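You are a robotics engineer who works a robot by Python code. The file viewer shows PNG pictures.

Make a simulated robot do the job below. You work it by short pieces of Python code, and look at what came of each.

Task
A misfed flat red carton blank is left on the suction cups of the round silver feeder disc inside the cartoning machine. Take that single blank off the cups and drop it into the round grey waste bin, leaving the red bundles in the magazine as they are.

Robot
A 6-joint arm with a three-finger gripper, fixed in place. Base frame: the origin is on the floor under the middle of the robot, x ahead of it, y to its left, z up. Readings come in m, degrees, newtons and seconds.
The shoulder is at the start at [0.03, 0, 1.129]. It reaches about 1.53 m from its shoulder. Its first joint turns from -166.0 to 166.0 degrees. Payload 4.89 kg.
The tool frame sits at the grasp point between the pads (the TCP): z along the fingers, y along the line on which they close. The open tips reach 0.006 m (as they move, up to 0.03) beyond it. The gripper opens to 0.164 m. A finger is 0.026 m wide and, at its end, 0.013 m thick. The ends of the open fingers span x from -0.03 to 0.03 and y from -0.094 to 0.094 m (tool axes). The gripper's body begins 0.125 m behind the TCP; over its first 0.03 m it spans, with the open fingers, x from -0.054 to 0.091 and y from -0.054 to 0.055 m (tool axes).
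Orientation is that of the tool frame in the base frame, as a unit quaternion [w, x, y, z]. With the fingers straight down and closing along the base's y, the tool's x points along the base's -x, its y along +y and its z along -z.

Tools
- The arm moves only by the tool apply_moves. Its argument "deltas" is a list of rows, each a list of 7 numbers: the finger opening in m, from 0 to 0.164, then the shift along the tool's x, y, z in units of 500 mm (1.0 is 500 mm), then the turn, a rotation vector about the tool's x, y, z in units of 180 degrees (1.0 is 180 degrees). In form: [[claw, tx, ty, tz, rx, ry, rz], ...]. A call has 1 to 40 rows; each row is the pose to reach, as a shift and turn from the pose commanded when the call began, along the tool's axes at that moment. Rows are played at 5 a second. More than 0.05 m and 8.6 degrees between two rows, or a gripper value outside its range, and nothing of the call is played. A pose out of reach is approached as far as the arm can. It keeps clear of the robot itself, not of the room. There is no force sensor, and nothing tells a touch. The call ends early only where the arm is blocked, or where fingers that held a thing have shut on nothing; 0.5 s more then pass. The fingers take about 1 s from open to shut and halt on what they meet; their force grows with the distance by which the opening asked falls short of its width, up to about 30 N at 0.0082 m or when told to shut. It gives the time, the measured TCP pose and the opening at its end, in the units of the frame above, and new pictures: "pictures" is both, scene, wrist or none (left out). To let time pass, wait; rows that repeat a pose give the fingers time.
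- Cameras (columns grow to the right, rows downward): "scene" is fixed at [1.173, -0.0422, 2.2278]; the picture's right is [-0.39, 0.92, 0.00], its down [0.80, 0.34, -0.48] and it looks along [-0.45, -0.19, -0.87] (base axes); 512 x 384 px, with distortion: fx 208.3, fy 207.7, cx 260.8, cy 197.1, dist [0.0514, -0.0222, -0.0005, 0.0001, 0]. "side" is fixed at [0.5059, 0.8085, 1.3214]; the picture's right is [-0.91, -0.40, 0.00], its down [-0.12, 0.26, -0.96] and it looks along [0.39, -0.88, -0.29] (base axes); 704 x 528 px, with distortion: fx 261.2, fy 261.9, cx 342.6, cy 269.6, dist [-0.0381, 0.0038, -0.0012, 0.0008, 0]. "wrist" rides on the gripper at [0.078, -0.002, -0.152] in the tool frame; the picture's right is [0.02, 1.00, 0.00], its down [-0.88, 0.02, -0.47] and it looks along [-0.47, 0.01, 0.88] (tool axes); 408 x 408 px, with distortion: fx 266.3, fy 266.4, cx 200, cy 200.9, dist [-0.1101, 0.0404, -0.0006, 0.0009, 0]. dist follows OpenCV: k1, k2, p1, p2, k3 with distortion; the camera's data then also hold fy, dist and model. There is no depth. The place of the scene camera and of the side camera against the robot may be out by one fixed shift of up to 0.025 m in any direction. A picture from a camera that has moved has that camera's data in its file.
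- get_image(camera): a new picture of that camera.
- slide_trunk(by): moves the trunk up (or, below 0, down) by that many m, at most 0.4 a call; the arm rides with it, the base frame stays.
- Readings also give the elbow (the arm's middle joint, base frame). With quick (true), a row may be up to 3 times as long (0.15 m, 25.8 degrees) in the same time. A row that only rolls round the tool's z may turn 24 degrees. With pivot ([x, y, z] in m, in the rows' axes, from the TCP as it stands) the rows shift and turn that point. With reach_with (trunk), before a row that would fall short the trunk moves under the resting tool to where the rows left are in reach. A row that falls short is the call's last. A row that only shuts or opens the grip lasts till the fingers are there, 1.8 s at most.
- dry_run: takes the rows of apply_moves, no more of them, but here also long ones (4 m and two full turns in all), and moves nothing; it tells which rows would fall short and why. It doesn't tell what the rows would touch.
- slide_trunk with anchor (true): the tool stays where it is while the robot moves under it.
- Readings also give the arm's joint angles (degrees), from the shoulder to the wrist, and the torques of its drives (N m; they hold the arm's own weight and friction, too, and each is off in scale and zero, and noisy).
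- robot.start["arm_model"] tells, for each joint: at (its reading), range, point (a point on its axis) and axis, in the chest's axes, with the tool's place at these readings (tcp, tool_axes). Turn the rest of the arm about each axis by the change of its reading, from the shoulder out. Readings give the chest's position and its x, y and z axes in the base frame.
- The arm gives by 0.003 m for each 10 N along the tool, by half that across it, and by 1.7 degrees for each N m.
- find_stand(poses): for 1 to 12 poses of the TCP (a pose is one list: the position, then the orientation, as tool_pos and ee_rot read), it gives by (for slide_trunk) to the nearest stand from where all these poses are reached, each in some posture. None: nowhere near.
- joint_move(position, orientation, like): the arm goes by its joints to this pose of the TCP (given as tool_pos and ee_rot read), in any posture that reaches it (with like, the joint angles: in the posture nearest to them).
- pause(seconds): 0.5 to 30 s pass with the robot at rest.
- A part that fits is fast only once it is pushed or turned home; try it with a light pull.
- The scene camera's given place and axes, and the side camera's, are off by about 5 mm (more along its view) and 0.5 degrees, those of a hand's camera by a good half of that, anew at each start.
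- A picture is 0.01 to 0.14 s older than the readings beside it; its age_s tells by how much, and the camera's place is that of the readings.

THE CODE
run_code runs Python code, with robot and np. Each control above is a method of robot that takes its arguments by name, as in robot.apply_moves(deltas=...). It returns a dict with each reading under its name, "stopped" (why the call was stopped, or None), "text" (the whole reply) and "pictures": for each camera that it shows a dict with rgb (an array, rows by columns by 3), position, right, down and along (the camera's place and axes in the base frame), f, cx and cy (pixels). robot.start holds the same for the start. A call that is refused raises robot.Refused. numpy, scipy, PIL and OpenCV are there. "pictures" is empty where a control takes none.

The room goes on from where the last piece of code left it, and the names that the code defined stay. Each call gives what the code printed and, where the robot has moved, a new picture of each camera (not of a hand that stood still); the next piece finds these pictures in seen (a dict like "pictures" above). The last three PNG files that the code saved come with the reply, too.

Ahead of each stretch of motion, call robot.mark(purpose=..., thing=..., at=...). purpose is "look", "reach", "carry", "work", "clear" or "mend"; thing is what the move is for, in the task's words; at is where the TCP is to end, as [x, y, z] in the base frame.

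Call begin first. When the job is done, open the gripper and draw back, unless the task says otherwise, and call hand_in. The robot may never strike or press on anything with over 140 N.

Request:
begin()

```text
The code runs in /workdir/runs/start0.
clock: 0.0
tool_pos: [0.6309, 0.0586, 1.6491]
ee_rot: [0.0, 0.0, 1.0, 0.0]
gripper_width: 0.1636
joint angles: [-5.6, 0.4, 0.0, 65.7, 0.0, 90.0, 5.6]
joint torques: [1.1, -40.41, 1.44, -34.53, 0.27, -0.38, 0.39]
elbow: [0.0337, 0.0008, 1.7194]
trunk travel left (down, up): [-0.176, 0.214]
chest position: [-0.0002, 0.0002, 1.127]
chest axes: [[1.0, 0.0, 0.0], [0.0, 1.0, 0.0], [0.0, 0.0, 1.0]]
at 0 s; pictures: scene, wrist, side
```

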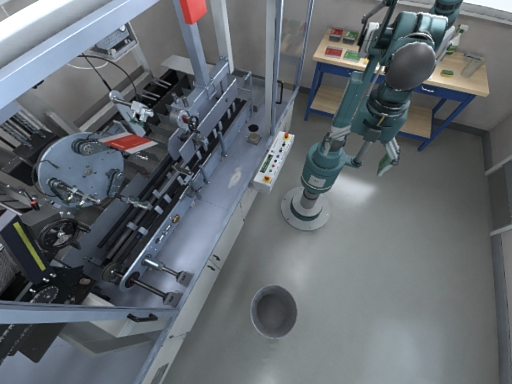

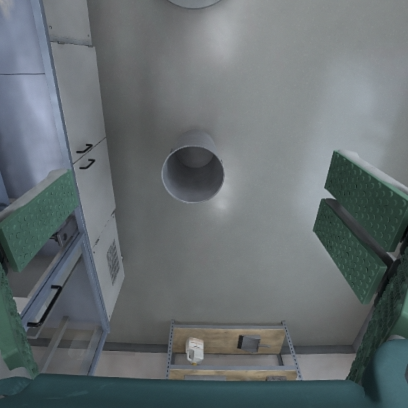

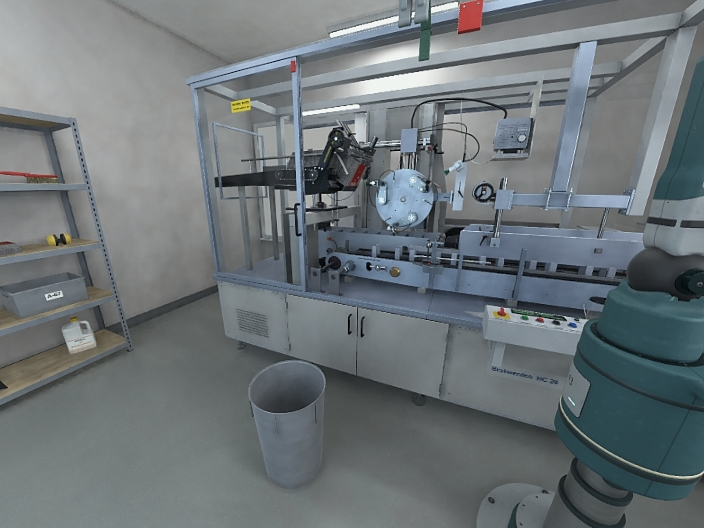

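```python
import cv2, json
from PIL import Image
s=robot.start
print(s.keys())
print(s['text'])
print(s['arm_model'])
for k,p in s['pictures'].items():
    print(k,{a:b for a,b in p.items() if a!='rgb'})
def crop(p,x0,y0,x1,y1,sc,name):
    im=p['rgb'][y0:y1,x0:x1]
    im=cv2.resize(im,None,fx=sc,fy=sc,interpolation=cv2.INTER_CUBIC)
    Image.fromarray(im).save(name)
P=s['pictures']
crop(P['scene'],0,60,260,280,4,'a.png')
crop(P['side'],320,100,540,280,5,'b.png')
```

```text
dict_keys(['stopped', 'text', 'clock', 'tool_pos', 'ee_rot', 'gripper_width', 'joint angles', 'joint torques', 'elbow', 'trunk travel left (down, up)', 'chest position', 'chest axes', 'pictures', 'arm_model'])
clock: 0.0
tool_pos: [0.6309, 0.0586, 1.6491]
ee_rot: [0.0, 0.0, 1.0, 0.0]
gripper_width: 0.1636
joint angles: [-5.6, 0.4, 0.0, 65.7, 0.0, 90.0, 5.6]
joint torques: [1.1, -40.41, 1.44, -34.53, 0.27, -0.38, 0.39]
elbow: [0.0337, 0.0008, 1.7194]
trunk travel left (down, up): [-0.176, 0.214]
chest position: [-0.0002, 0.0002, 1.127]
chest axes: [[1.0, 0.0, 0.0], [0.0, 1.0, 0.0], [0.0, 0.0, 1.0]]
{'at': [-5.59, 0.45, 0.0, 65.66, 0.0, 90.0, 5.59], 'range': [[-164.0, 164.0], [-52.0, 84.0], [0.0, 0.0], [28.0, 167.0], [-164.0, 164.0], [-115.0, 115.0], [-172.0, 172.0]], 'point': [[0.03, 0.0, -0.178], [0.03, 0.0, 0.0], [0.0314, 0.0001, 0.1778], [0.0346, 0.0004, 0.5928], [0.5308, 0.049, 0.8183], [0.6304, 0.0587, 0.8183], [0.6304, 0.0587, 0.7533]], 'axis': [[0.0, 0.0, -1.0], [0.0, 0.0, 0.0], [0.0, 0.0, 0.0], [0.0, 0.0, 0.0], [0.9953, 0.0973, 0.0], [-0.0973, 0.9953, -0.0001], [0.0, -0.0001, -1.0]], 'slides': [False, False, False, False, False, False, False], 'tcp': [0.6304, 0.0587, 0.5213], 'tool_axes': [[-1.0, 0.0, 0.0], [0.0, 1.0, -0.0001], [0.0, -0.0001, -1.0]]}
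scene {'position': array([ 1.173 , -0.0422,  2.2278]), 'right': array([-0.3927,  0.9196,  0.    ]), 'down': array([ 0.8043,  0.3435, -0.4849]), 'along': array([-0.446 , -0.1905, -0.8745]), 'f': 208.3, 'cx': 260.8, 'cy': 197.1, 'fy': 207.7, 'dist': array([ 0.0514, -0.0222, -0.0005,  0.0001,  0.    ]), 'model': 'radial', 'age_s': 0.078}
wrist {'position': array([0.5533, 0.0574, 1.8019]), 'right': array([-2.130e-02,  9.998e-01, -9.000e-04]), 'down': array([0.8803, 0.0192, 0.474 ]), 'along': array([ 0.4739,  0.0094, -0.8805]), 'f': 266.3, 'cx': 200.0, 'cy': 200.9, 'fy': 266.4, 'dist': array([-0.1101,  0.0404, -0.0006,  0.0009,  0.    ]), 'model': 'radial', 'age_s': 0.04}
side {'position': array([0.5059, 0.8085, 1.3214]), 'right': array([-0.9146, -0.4044,  0.    ]), 'down': array([-0.1165,  0.2634, -0.9576]), 'along': array([ 0.3872, -0.8758, -0.288 ]), 'f': 261.2, 'cx': 342.6, 'cy': 269.6, 'fy': 261.9, 'dist': array([-0.0381,  0.0038, -0.0012,  0.0008,  0.    ]), 'model': 'radial', 'age_s': 0.065}
at 0 s; pictures: a.png, b.png
```

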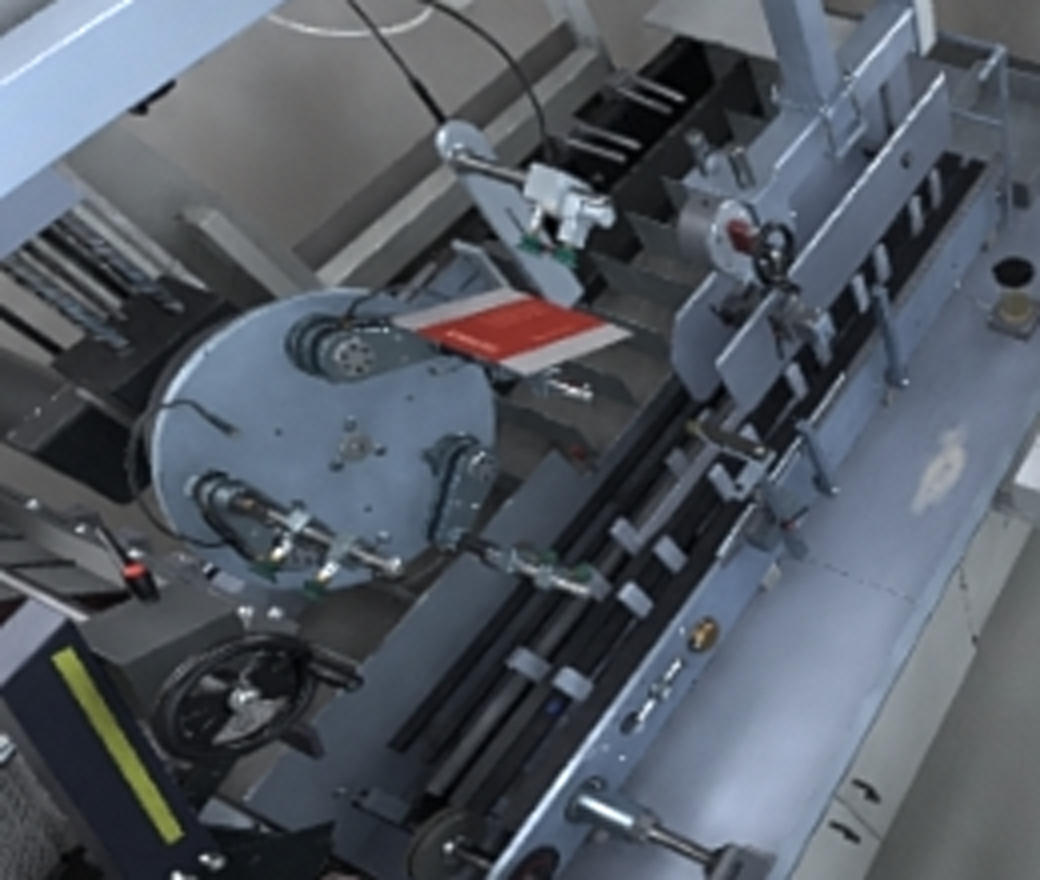

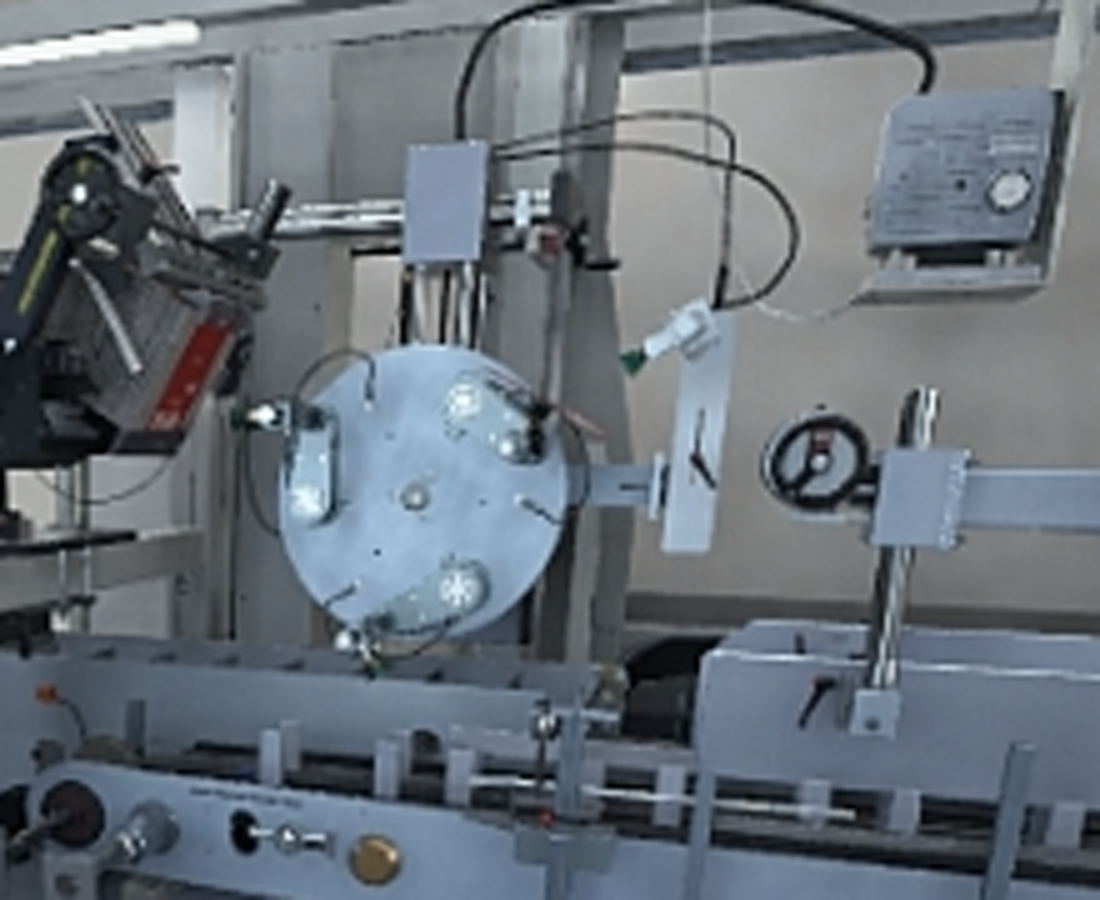

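```python
def avg(cam,n=8):
    ims=[]
    for i in range(n):
        r=robot.get_image(camera=cam)
        p=r['pictures'][cam]; ims.append(p['rgb'].astype(float))
    p=dict(p); p['rgb']=np.clip(np.mean(ims,0),0,255).astype(np.uint8)
    return p
SC=avg('scene'); SD=avg('side'); W0=avg('wrist',4)
def K(p): return np.array([[p['f'],0,p['cx']],[0,p['fy'],p['cy']],[0,0,1.]])
def Rm(p): return np.array([p['right'],p['down'],p['along']])
def ray(p,uv):
    x=cv2.undistortPointsIter(np.array([[uv]],float),K(p),np.array(p['dist'],float),None,None,(3,100,1e-9))[0,0]
    d=Rm(p).T@np.array([x[0],x[1],1]); return np.array(p['position']),d/np.linalg.norm(d)
def proj(p,X):
    X=np.atleast_2d(np.array(X,float)); c=(X-p['position'])@Rm(p).T
    return cv2.projectPoints(c,np.zeros(3),np.zeros(3),K(p),np.array(p['dist'],float))[0][:,0]
def tri(*obs):
    A=np.zeros((3,3));b=np.zeros(3);rs=[]
    for p,uv in obs:
        o,d=ray(p,uv);M=np.eye(3)-np.outer(d,d);A+=M;b+=M@o;rs.append((o,M))
    X=np.linalg.solve(A,b);return X,[np.linalg.norm(M@(X-o)) for o,M in rs]
def onplane(p,uv,ax,val):
    o,d=ray(p,uv);return o+d*(val-o[ax])/d[ax]
def cropg(p,x0,y0,x1,y1,sc,name,step=10,pts=None,gamma=1.0):
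    im=p['rgb'][y0:y1,x0:x1]
    if gamma!=1: im=(255*(im/255.)**gamma).astype(np.uint8)
    im=cv2.resize(im,None,fx=sc,fy=sc,interpolation=cv2.INTER_CUBIC).copy()
    for x in range((x0//step+1)*step,x1,step):
        X=int((x-x0+.5)*sc);cv2.line(im,(X,0),(X,8),(255,255,0),1);cv2.putText(im,str(x),(X-12,20),0,.4,(255,255,0),1)
    for y in range((y0//step+1)*step,y1,step):
        Y=int((y-y0+.5)*sc);cv2.line(im,(0,Y),(8,Y),(255,255,0),1);cv2.putText(im,str(y),(10,Y+4),0,.4,(255,255,0),1)
    if pts is not None:
        for u,v in pts: cv2.circle(im,(int((u-x0+.5)*sc),int((v-y0+.5)*sc)),3,(0,255,0),1)
    Image.fromarray(im).save(name)
np.set_printoptions(precision=4,suppress=True)
cropg(SC,70,100,170,180,10,'a.png')
cropg(SD,395,150,475,215,14,'b.png')
cropg(SD,0,0,704,528,2,'c.png',50)
```

```text
at 0 s; pictures: a.png, b.png, c.png
```

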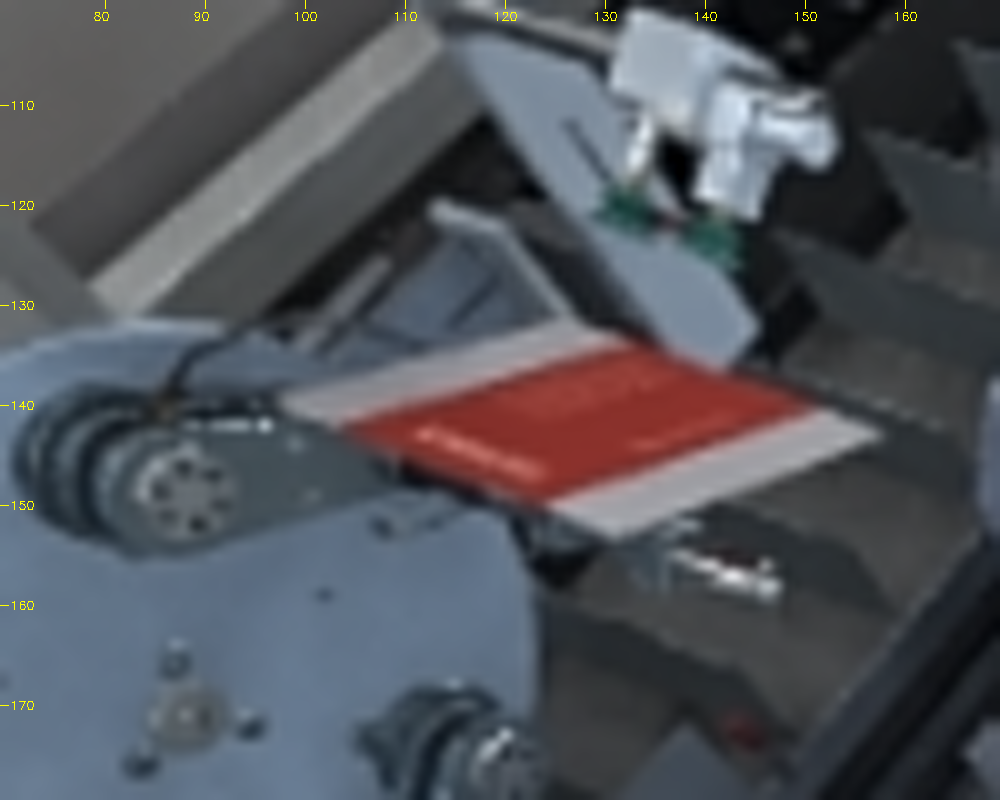

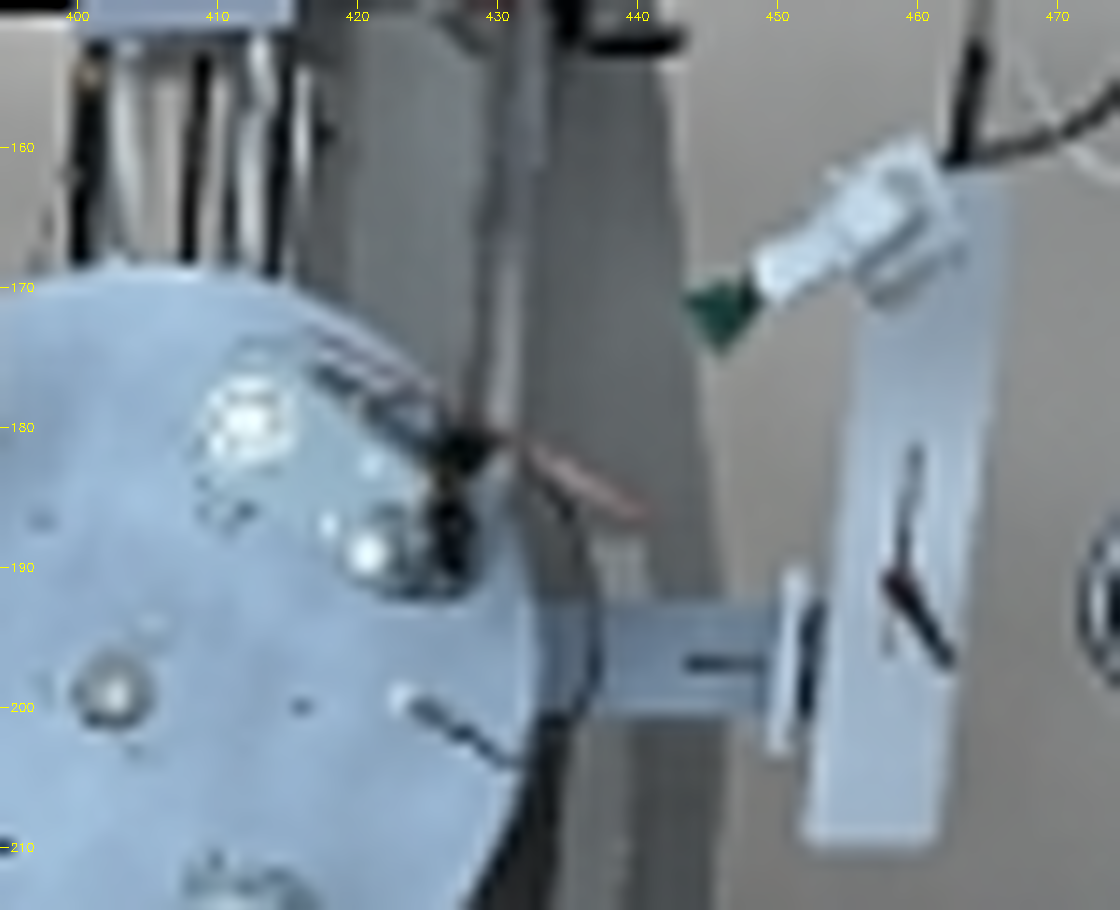

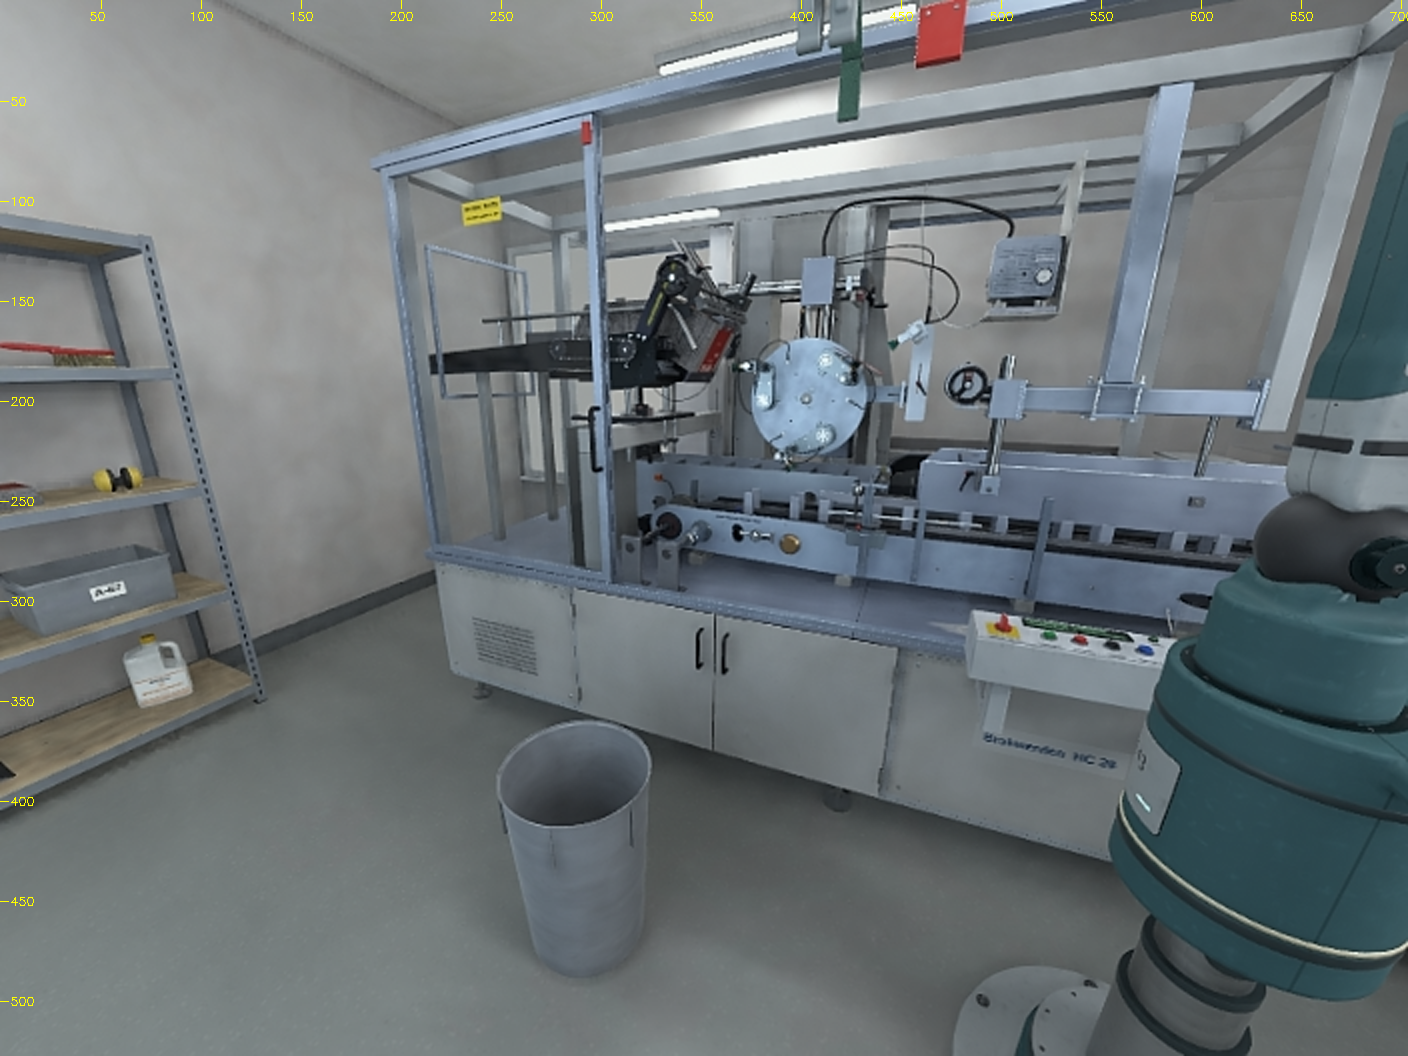

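```python
for n,a,b in [('disc c',(88,171),(402.5,199)),('hub',(88.5,148.5),(412.3,179.5)),('shaft end',(146.5,158),(421,189)),
 ('A',(97,139.5),(417.5,174.5)),('B',(126,131.3),(440,186.5)),('C',(157.8,143),(441,186.3)),('D',(131,153.3),(416.5,173.5)),
 ('cup2 front',(141,124.5),(445,172.5)),('bar end',(151.5,113),(457,164.5)),('estop',(266.5,178),(501,311)),('brass',(176,218.5),(395,271.5))]:
    print(n,*tri((SC,a),(SD,b)))
cropg(SC,0,0,512,384,3,'a.png',50)
cropg(W0,0,0,408,408,3,'b.png',50)
cropg(SC,230,270,320,350,10,'c.png',10)
```

```text
disc c [ 0.9065 -1.195   1.2658] [np.float64(0.0006570642709325871), np.float64(0.0006570642709327175)]
hub [ 0.835  -1.1373  1.3998] [np.float64(0.0005381862184232323), np.float64(0.0005381862184231864)]
shaft end [ 0.7381 -0.8974  1.3347] [np.float64(0.0006525772793586179), np.float64(0.000652577279358659)]
A [ 0.7916 -1.0964  1.4324] [np.float64(0.005351669127739952), np.float64(0.0053516691277404336)]
B [ 0.6407 -1.0998  1.355 ] [np.float64(0.004981954732749878), np.float64(0.004981954732749854)]
C [ 0.6277 -0.8977  1.3479] [np.float64(0.003805585692663663), np.float64(0.003805585692663804)]
D [ 0.7787 -0.9053  1.4214] [np.float64(0.006152026973939047), np.float64(0.006152026973938661)]
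cup2 front [ 0.613  -0.971   1.4322] [np.float64(0.001477302679004684), np.float64(0.001477302679004754)]
bar end [ 0.5494 -0.9298  1.472 ] [np.float64(0.000700394092989859), np.float64(0.0007003940929895012)]
estop [ 0.2916 -0.3702  0.8422] [np.float64(0.003853931280069639), np.float64(0.003853931280069663)]
brass [ 0.858  -0.851   0.8088] [np.float64(1.7744541449257596e-05), np.float64(1.7744541449665632e-05)]
at 0 s; pictures: a.png, b.png, c.png
```

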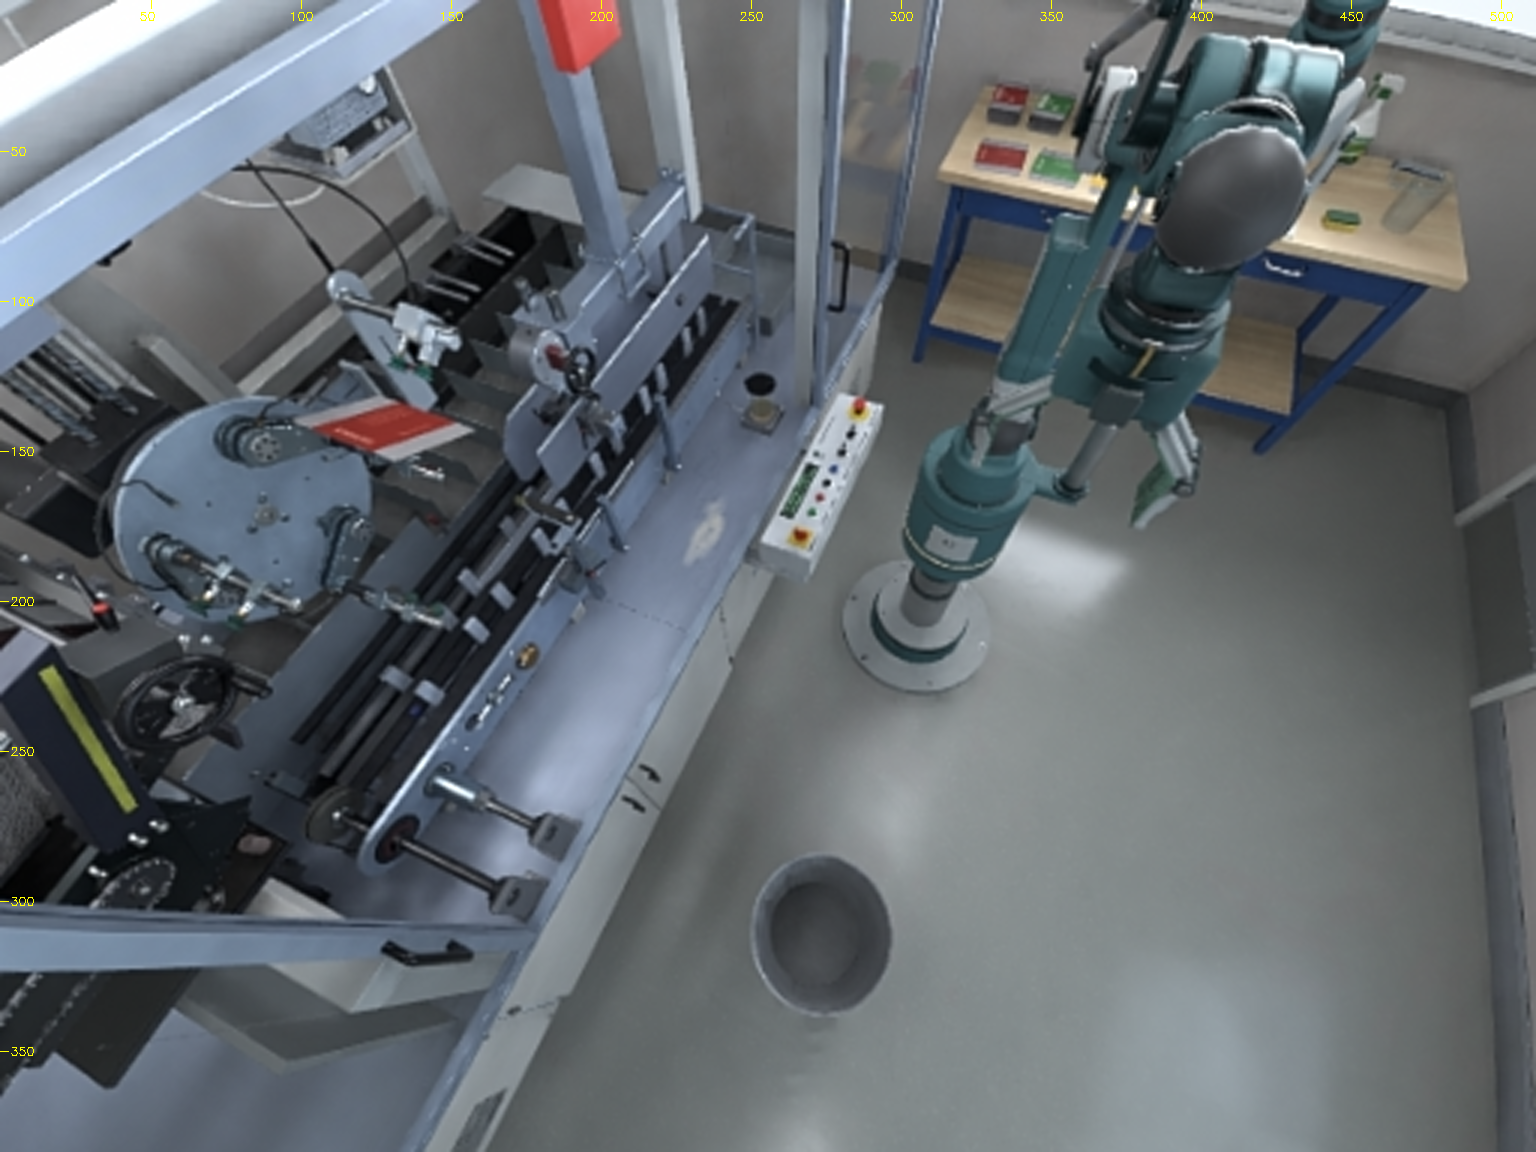

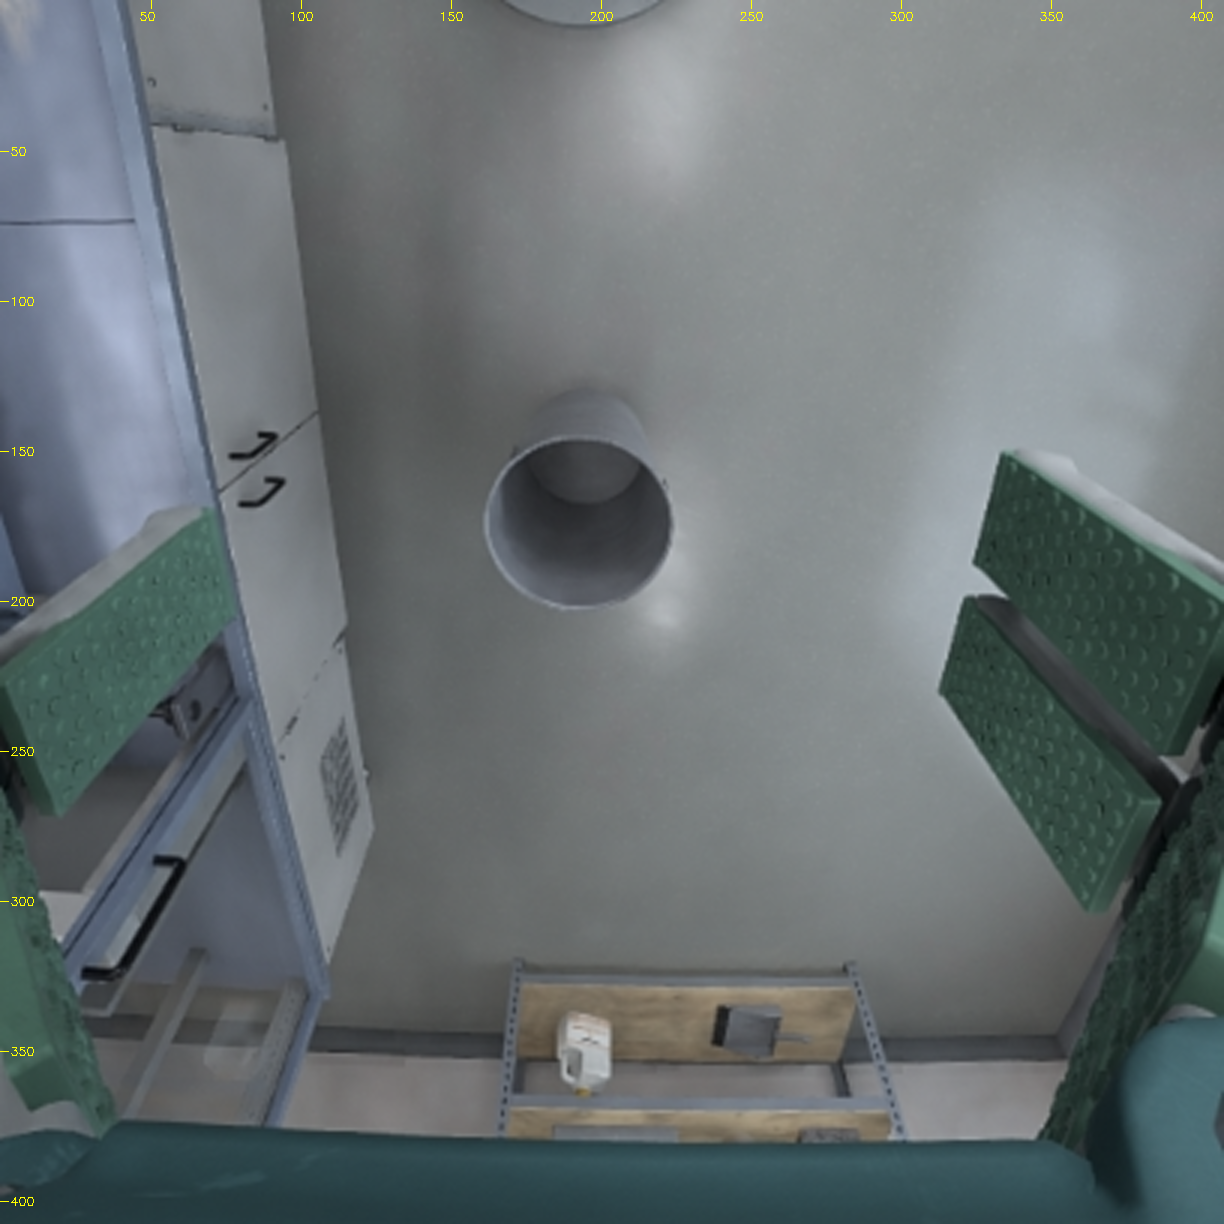

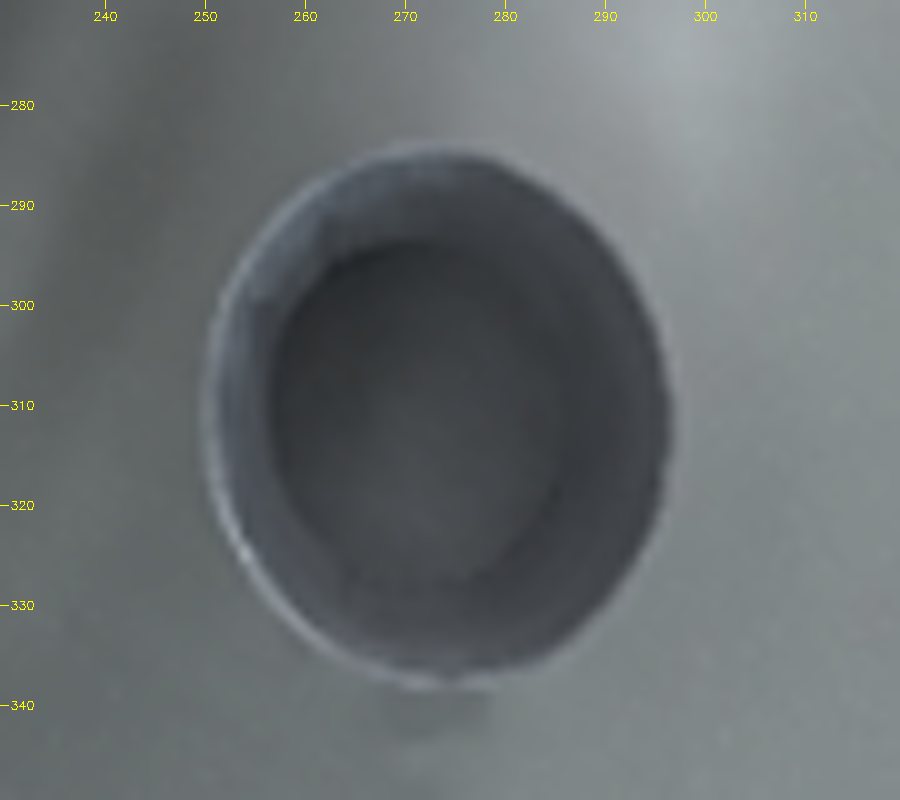

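```python
from scipy.optimize import least_squares
from scipy.spatial.transform import Rotation as Rot, Slerp
rim={'sc':(SC,[(250.3,310),(272,284.2),(296.8,311),(274,337.8),(254,325),(259,290),(290,294),(291,329)]),
'sd':(SD,[(248.8,391),(325,383),(298,360.5),(279,412.5),(263,370),(316,400),(317,367),(255,406)]),
'w':(W0,[(161.3,173),(223.5,173),(192,145.5),(192,202.3),(170,154),(214,194.5)])}
def fit(keys,z=None):
    def f(x):
        r=[]
        for k in keys:
            p,uvs=rim[k]
            for uv in uvs:
                X=onplane(p,uv,2,x[2] if z is None else z); r.append(np.hypot(X[0]-x[0],X[1]-x[1])-x[3])
        return r
    q=least_squares(f,[1,0,.6,.15]);return q.x,np.abs(q.fun).max()
print(fit(['sc','sd']),fit(['sc','sd','w']),fit(['sc','w']),fit(['sd','w']))
print('red sw',tri((SC,(186.5,23)),(SD,(458,34))),tri((SC,(206,12)),(SD,(480,30))))
print('door handle bottom',tri((SC,(156,318)),(SD,(296,235))),tri((SC,(156,318)),(SD,(296,235)),(W0,(60,287))))
print('door handle top',tri((SC,(137,320)),(SD,(294.5,203.5))),tri((SC,(137,320)),(SD,(294.5,203.5)),(W0,(39,325))))
print('door corner',tri((SC,(178,310)),(SD,(306,291))))
for uv in [(300,57),(400,30),(500,3),(300,65),(400,38),(500,12)]:
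    print(uv,onplane(SD,uv,1,-0.48))
print('finger',proj(SD,[[0.6309+.03,0.0586+.088,1.643],[0.6309-.03,0.0586+.088,1.643],[0.6309,0.0586-.082,1.643]]),proj(SC,[[0.6309+.03,0.0586+.088,1.643],[0.6309-.03,0.0586+.088,1.643],[0.6309,0.0586-.082,1.643]]))
tips=[[0.6309+a,0.0586+b,1.643] for a,b in [(.03,.082),(-.03,.082),(.013,-.082),(-.013,-.082)]]
cropg(SD,380,0,500,80,8,'a.png',10,proj(SD,tips))
cropg(SC,330,110,420,190,10,'b.png',10,proj(SC,tips))
cropg(SC,30,150,170,230,8,'c.png',10)
```

```text
(array([1.1152, 0.0315, 0.5058, 0.1657]), np.float64(0.003995060890030433)) (array([1.1116, 0.0288, 0.5029, 0.1653]), np.float64(0.014691351549112441)) (array([1.1126, 0.0301, 0.4722, 0.168 ]), np.float64(0.005160914684274875)) (array([1.11  , 0.0284, 0.5037, 0.1647]), np.float64(0.012915907972935625))
red sw (array([ 0.5855, -0.5231,  1.936 ]), [np.float64(0.0003262788199748729), np.float64(0.0003262788199745936)]) (array([ 0.5029, -0.51  ,  1.9322]), [np.float64(0.003573856901794459), np.float64(0.003573856901794078)])
door handle bottom (array([ 1.3813, -0.4909,  1.0717]), [np.float64(0.0016702930624666143), np.float64(0.0016702930624665092)]) (array([ 1.3775, -0.4944,  1.0623]), [np.float64(0.004160289189462007), np.float64(0.011261940591489635), np.float64(0.014450028291985356)])
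door handle top (array([ 1.3809, -0.4863,  1.2533]), [np.float64(0.0007700868372442597), np.float64(0.0007700868372448374)]) (array([ 1.3777, -0.4903,  1.243 ]), [np.float64(0.005904124162995419), np.float64(0.011070733647769605), np.float64(0.014960758834633046)])
door corner (array([ 1.3575, -0.5341,  0.7047]), [np.float64(0.00023162996773381058), np.float64(0.0002316299677335134)])
(300, 57) [ 1.3056 -0.48    1.9581]
(400, 30) [ 0.8139 -0.48    1.9723]
(500, 3) [ 0.4464 -0.48    1.9896]
(300, 65) [ 1.3071 -0.48    1.9239]
(400, 38) [ 0.8124 -0.48    1.9432]
(500, 12) [ 0.4429 -0.48    1.961 ]
finger [[401.1974  36.57  ]
 [430.0967  30.4345]
 [425.5347  66.9396]] [[373.1792 178.094 ]
 [376.0028 164.8476]
 [325.189  156.3675]]
at 0 s; pictures: a.png, b.png, c.png
```

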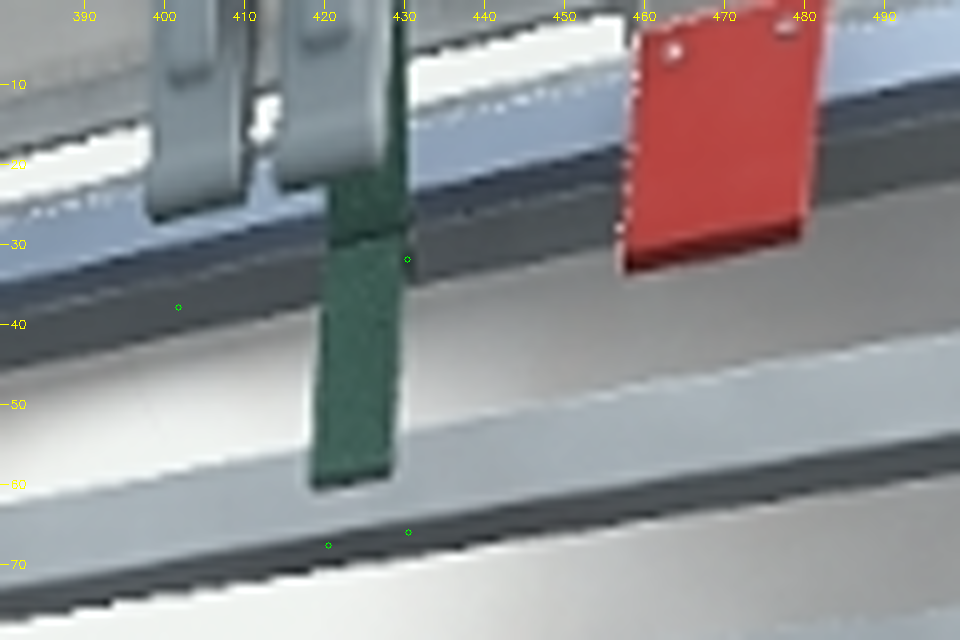

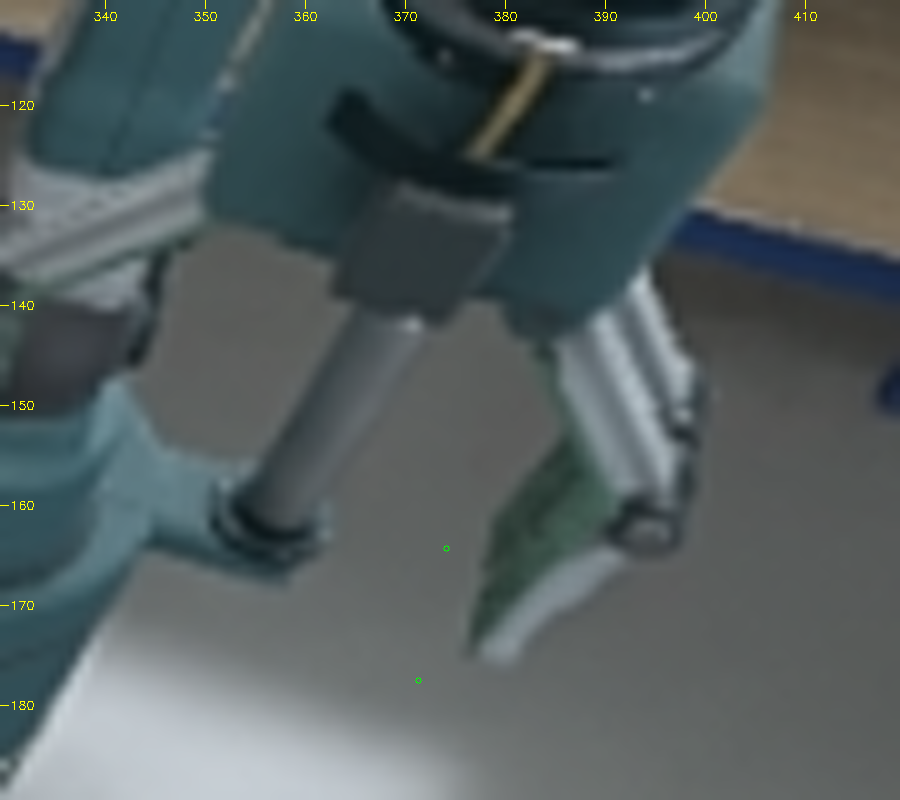

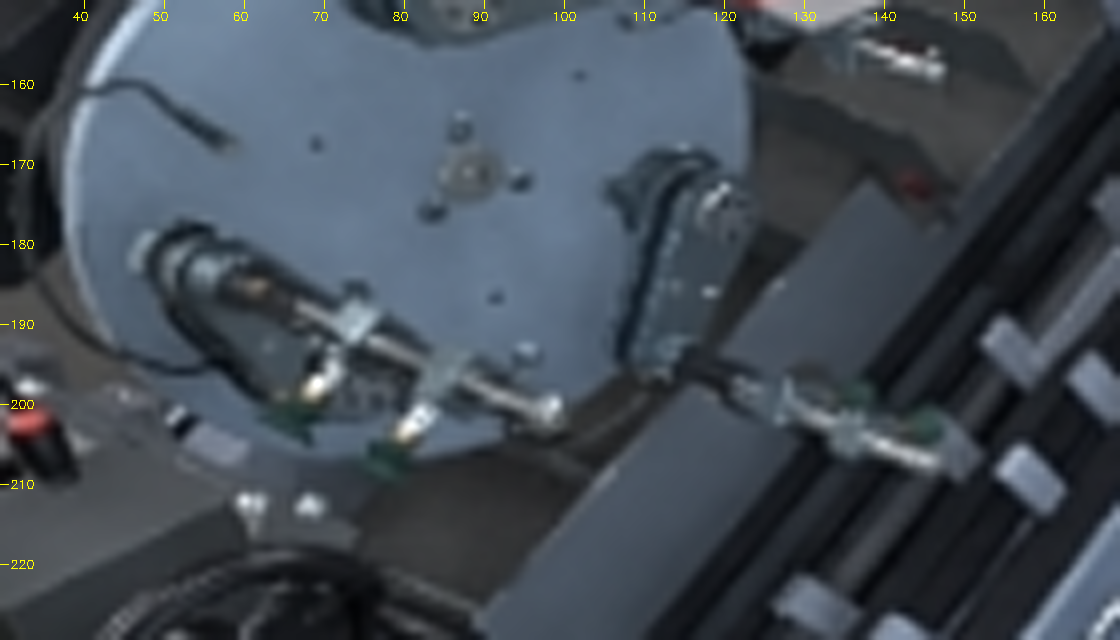

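```python
print(tri((SC,(376.3,174.8)),(SD,(398.6,27))), [0.6609,0.1406,1.643])
cropg(SD,355,165,415,245,13,'a.png',10)
for n,a,b in [('cup back',(65.3,202),(369,183.5)),('cup front',(78,207.5),(367,183.5)),('end',(98,201),(373,183))]:
    print(n,*tri((SC,a),(SD,b)))
cropg(SC,150,80,260,200,8,'b.png',10)
cropg(SD,410,160,560,290,7,'c.png',10)
```

```text
(array([0.666 , 0.1456, 1.6644]), [np.float64(0.00254955618060384), np.float64(0.002549556180603995)]) [0.6609, 0.1406, 1.643]
cup back [ 1.1106 -1.0255  1.3737] [np.float64(0.003854950411014968), np.float64(0.0038549504110146023)]
cup front [ 1.1061 -0.9586  1.3706] [np.float64(0.00026941749480500164), np.float64(0.00026941749480516997)]
end [ 1.0462 -0.902   1.3716] [np.float64(9.399119557608517e-05), np.float64(9.399119557602571e-05)]
at 0 s; pictures: a.png, b.png, c.png
```

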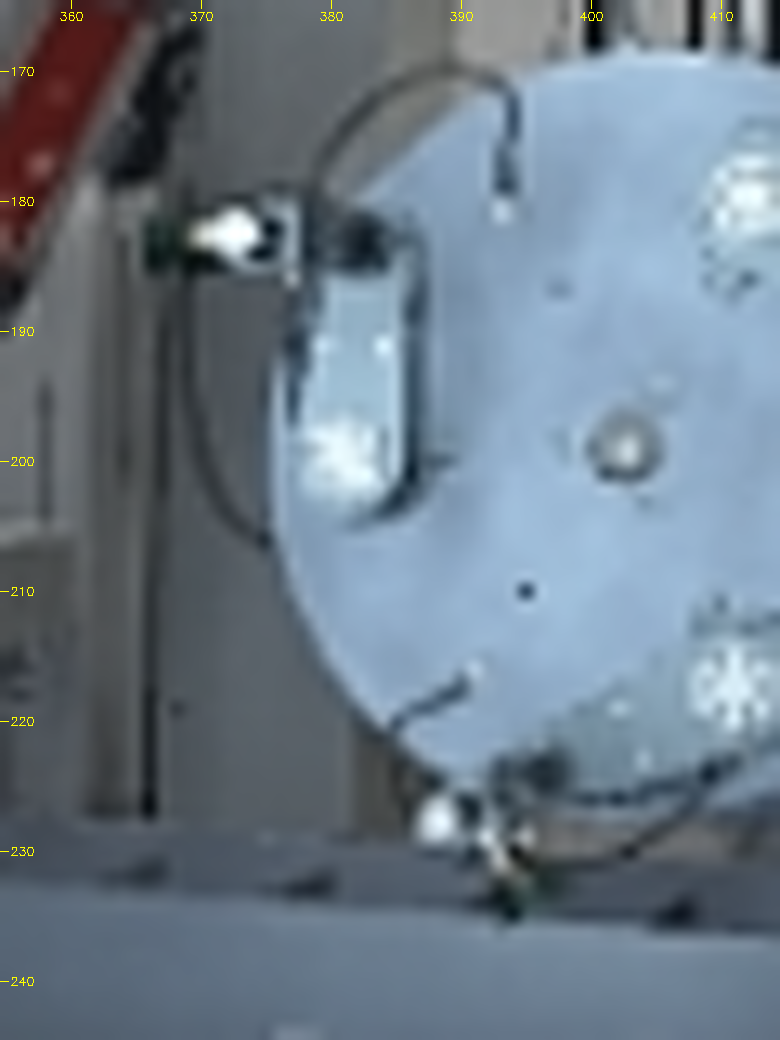

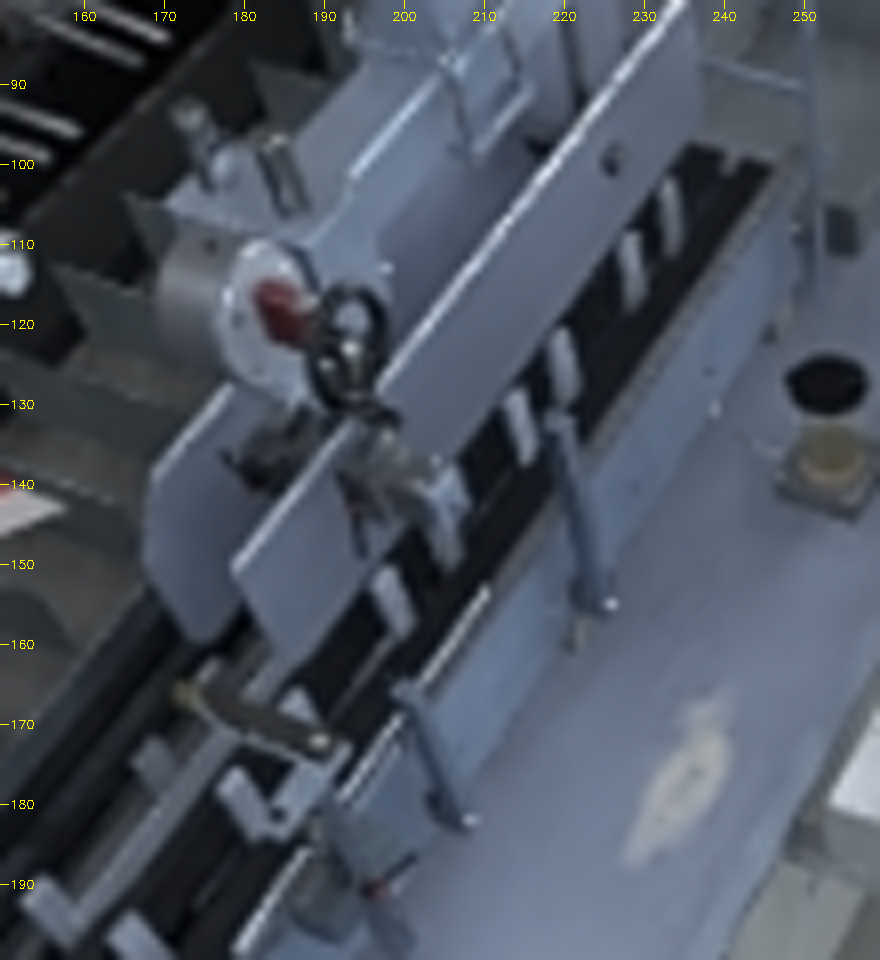

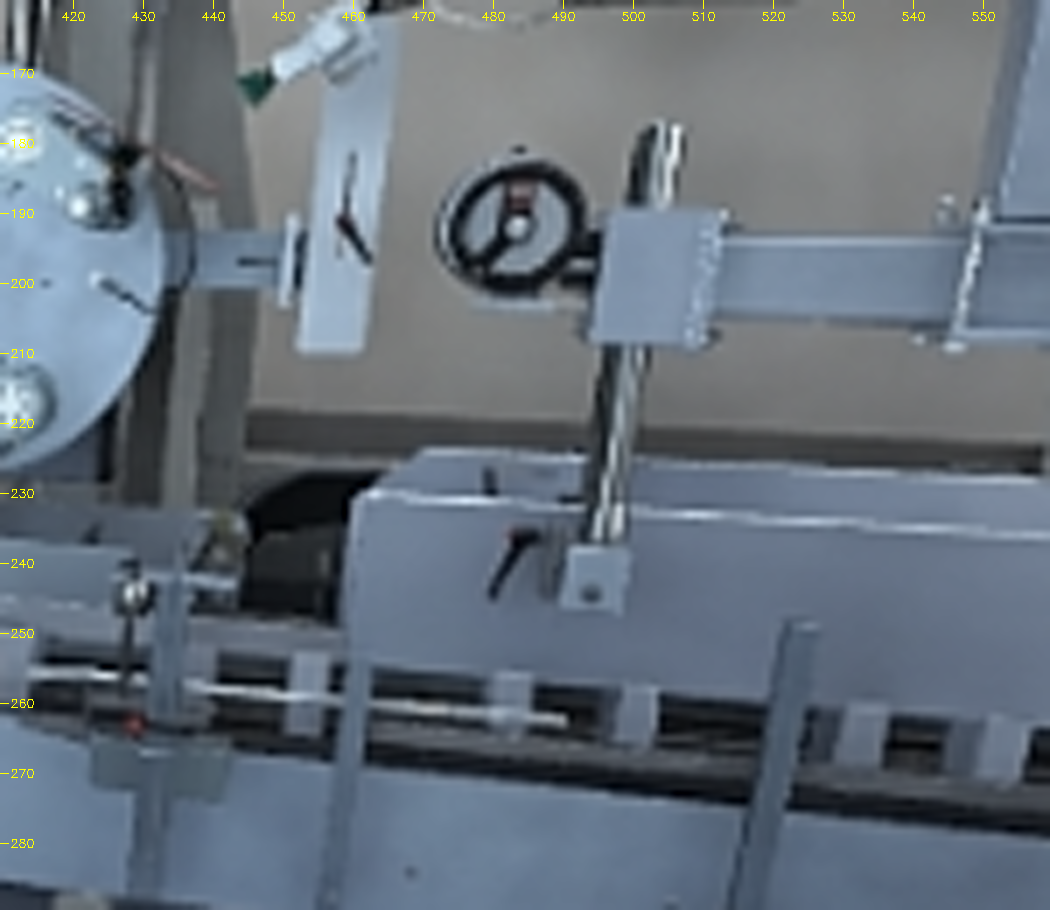

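```python
SH=np.array([0.005,0.005,0.021])
def q2R(q): return Rot.from_quat([q[1],q[2],q[3],q[0]])
def R2q(R): q=R.as_quat(); return [q[3],q[0],q[1],q[2]]
cur={'p':np.array(s['tool_pos']),'R':q2R(s['ee_rot']),'g':0.164}
def rows_of(poses,c=None):
    c=c or cur
    return [[float(g),*(c['R'].inv().apply(p-c['p'])/0.5).tolist(),*((c['R'].inv()*R).as_rotvec()/np.pi).tolist()] for p,R,g in poses]
def steps(poses):
    ps=[(cur['p'],cur['R'],0)]+poses
    return max(np.linalg.norm(a[0]-b[0]) for a,b in zip(ps,ps[1:])),max(np.degrees((a[1].inv()*b[1]).magnitude()) for a,b in zip(ps,ps[1:]))
def play(poses,**k):
    r=robot.apply_moves(deltas=rows_of(poses),**k)
    cur['p'],cur['R'],cur['g']=poses[-1]
    print(r['text']); print('stopped',r['stopped'])
    return r
def bez(P,t):
    P=[np.array(p,float) for p in P]
    while len(P)>1: P=[a*(1-t)+b*t for a,b in zip(P,P[1:])]
    return P[0]
def ease(n,a=0.25):
    t=(np.arange(n)+.5)/n; v=np.sin(np.pi/2*np.clip(np.minimum(t,1-t)/a,0,1)); return np.cumsum(v)/v.sum()
def arcpath(P):
    T=np.linspace(0,1,400);X=np.array([bez(P,t) for t in T]);L=np.r_[0,np.cumsum(np.linalg.norm(np.diff(X,axis=0),axis=1))]
    return (lambda f: bez(P,np.interp(f*L[-1],L,T))),L[-1]
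def frame(tilt,yaw=0):
    t=np.radians(tilt);u=np.array([np.cos(t),0,np.sin(t)]);n=np.array([-np.sin(t),0,np.cos(t)])
    return Rot.from_euler('z',yaw,degrees=True)*Rot.from_matrix(np.c_[-u,-n,[0,-1,0]])
def slerp(A,B,f): return A*Rot.from_rotvec((A.inv()*B).as_rotvec()*f)
Rg=frame(26.5)
p1=np.array([0.692,-0.70,1.392])
fp,L=arcpath([cur['p'],[0.655,-0.25,1.58],[0.68,-0.48,1.44],p1])
poses=[(fp(f),slerp(cur['R'],Rg,f),0.164+(0.05-0.164)*f) for f in ease(22)]
print(L,steps(poses))
print(robot.dry_run(deltas=rows_of(poses+[(np.array([0.70,-0.905,1.365]),Rg,0.05)]))['text'])
```

```text
0.8043122522277247 (np.float64(0.04461790206789127), np.float64(5.159648086401054))
every row is in reach
at 0 s; pictures: scene, wrist, side
```

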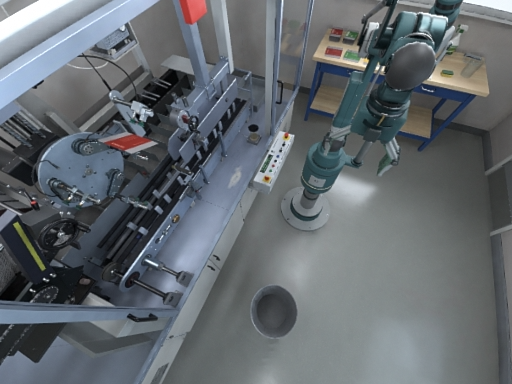

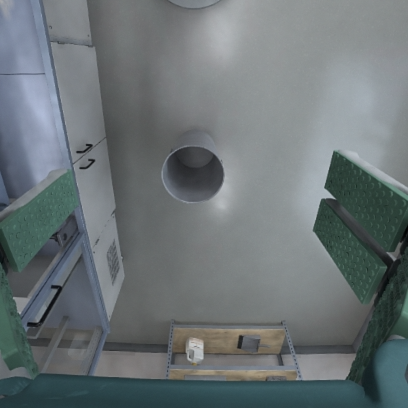

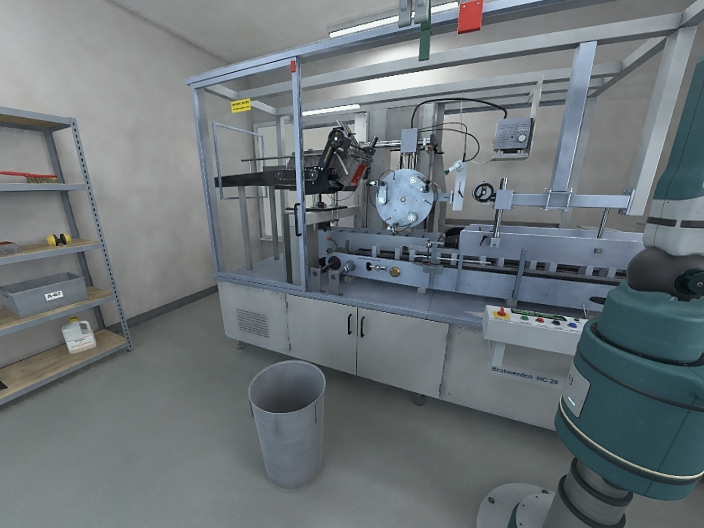

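```python
robot.mark(purpose="reach",thing="misfed red carton blank",at=[0.70,-0.905,1.365])
r=play(poses)
W1=avg('wrist',4); SC1=avg('scene',4); SD1=avg('side',4)
est=np.array([[0.7916,-1.0964,1.4324],[0.6407,-1.0998,1.355],[0.6277,-0.8977,1.3479],[0.7787,-0.9053,1.4214],[0.7381,-0.8974,1.3347],[0.9065,-1.195,1.2658]])-SH
cropg(W1,0,0,408,408,3,'a.png',20,proj(W1,est))
```

```text
clock: 4.9
tool_pos: [0.6911, -0.6992, 1.3931]
ee_rot: [-0.161, -0.162, -0.687, 0.69]
gripper_width: 0.0508
joint angles: [31.3, 20.8, 0.0, 122.1, -90.1, 58.7, 26.5]
joint torques: [1.48, -65.69, 1.99, -35.02, -2.18, -0.53, 0.33]
elbow: [0.2077, -0.1107, 1.6818]
joints allow a turn about the tool's z of: [140.0, -190.0]
trunk travel left (down, up): [-0.176, 0.214]
chest position: [-0.0003, 0.0003, 1.127]
chest axes: [[1.0, -0.0001, 0.0001], [0.0001, 1.0, -0.0001], [-0.0001, 0.0001, 1.0]]
stopped None
at 5 s; pictures: scene, wrist, side, a.png
```

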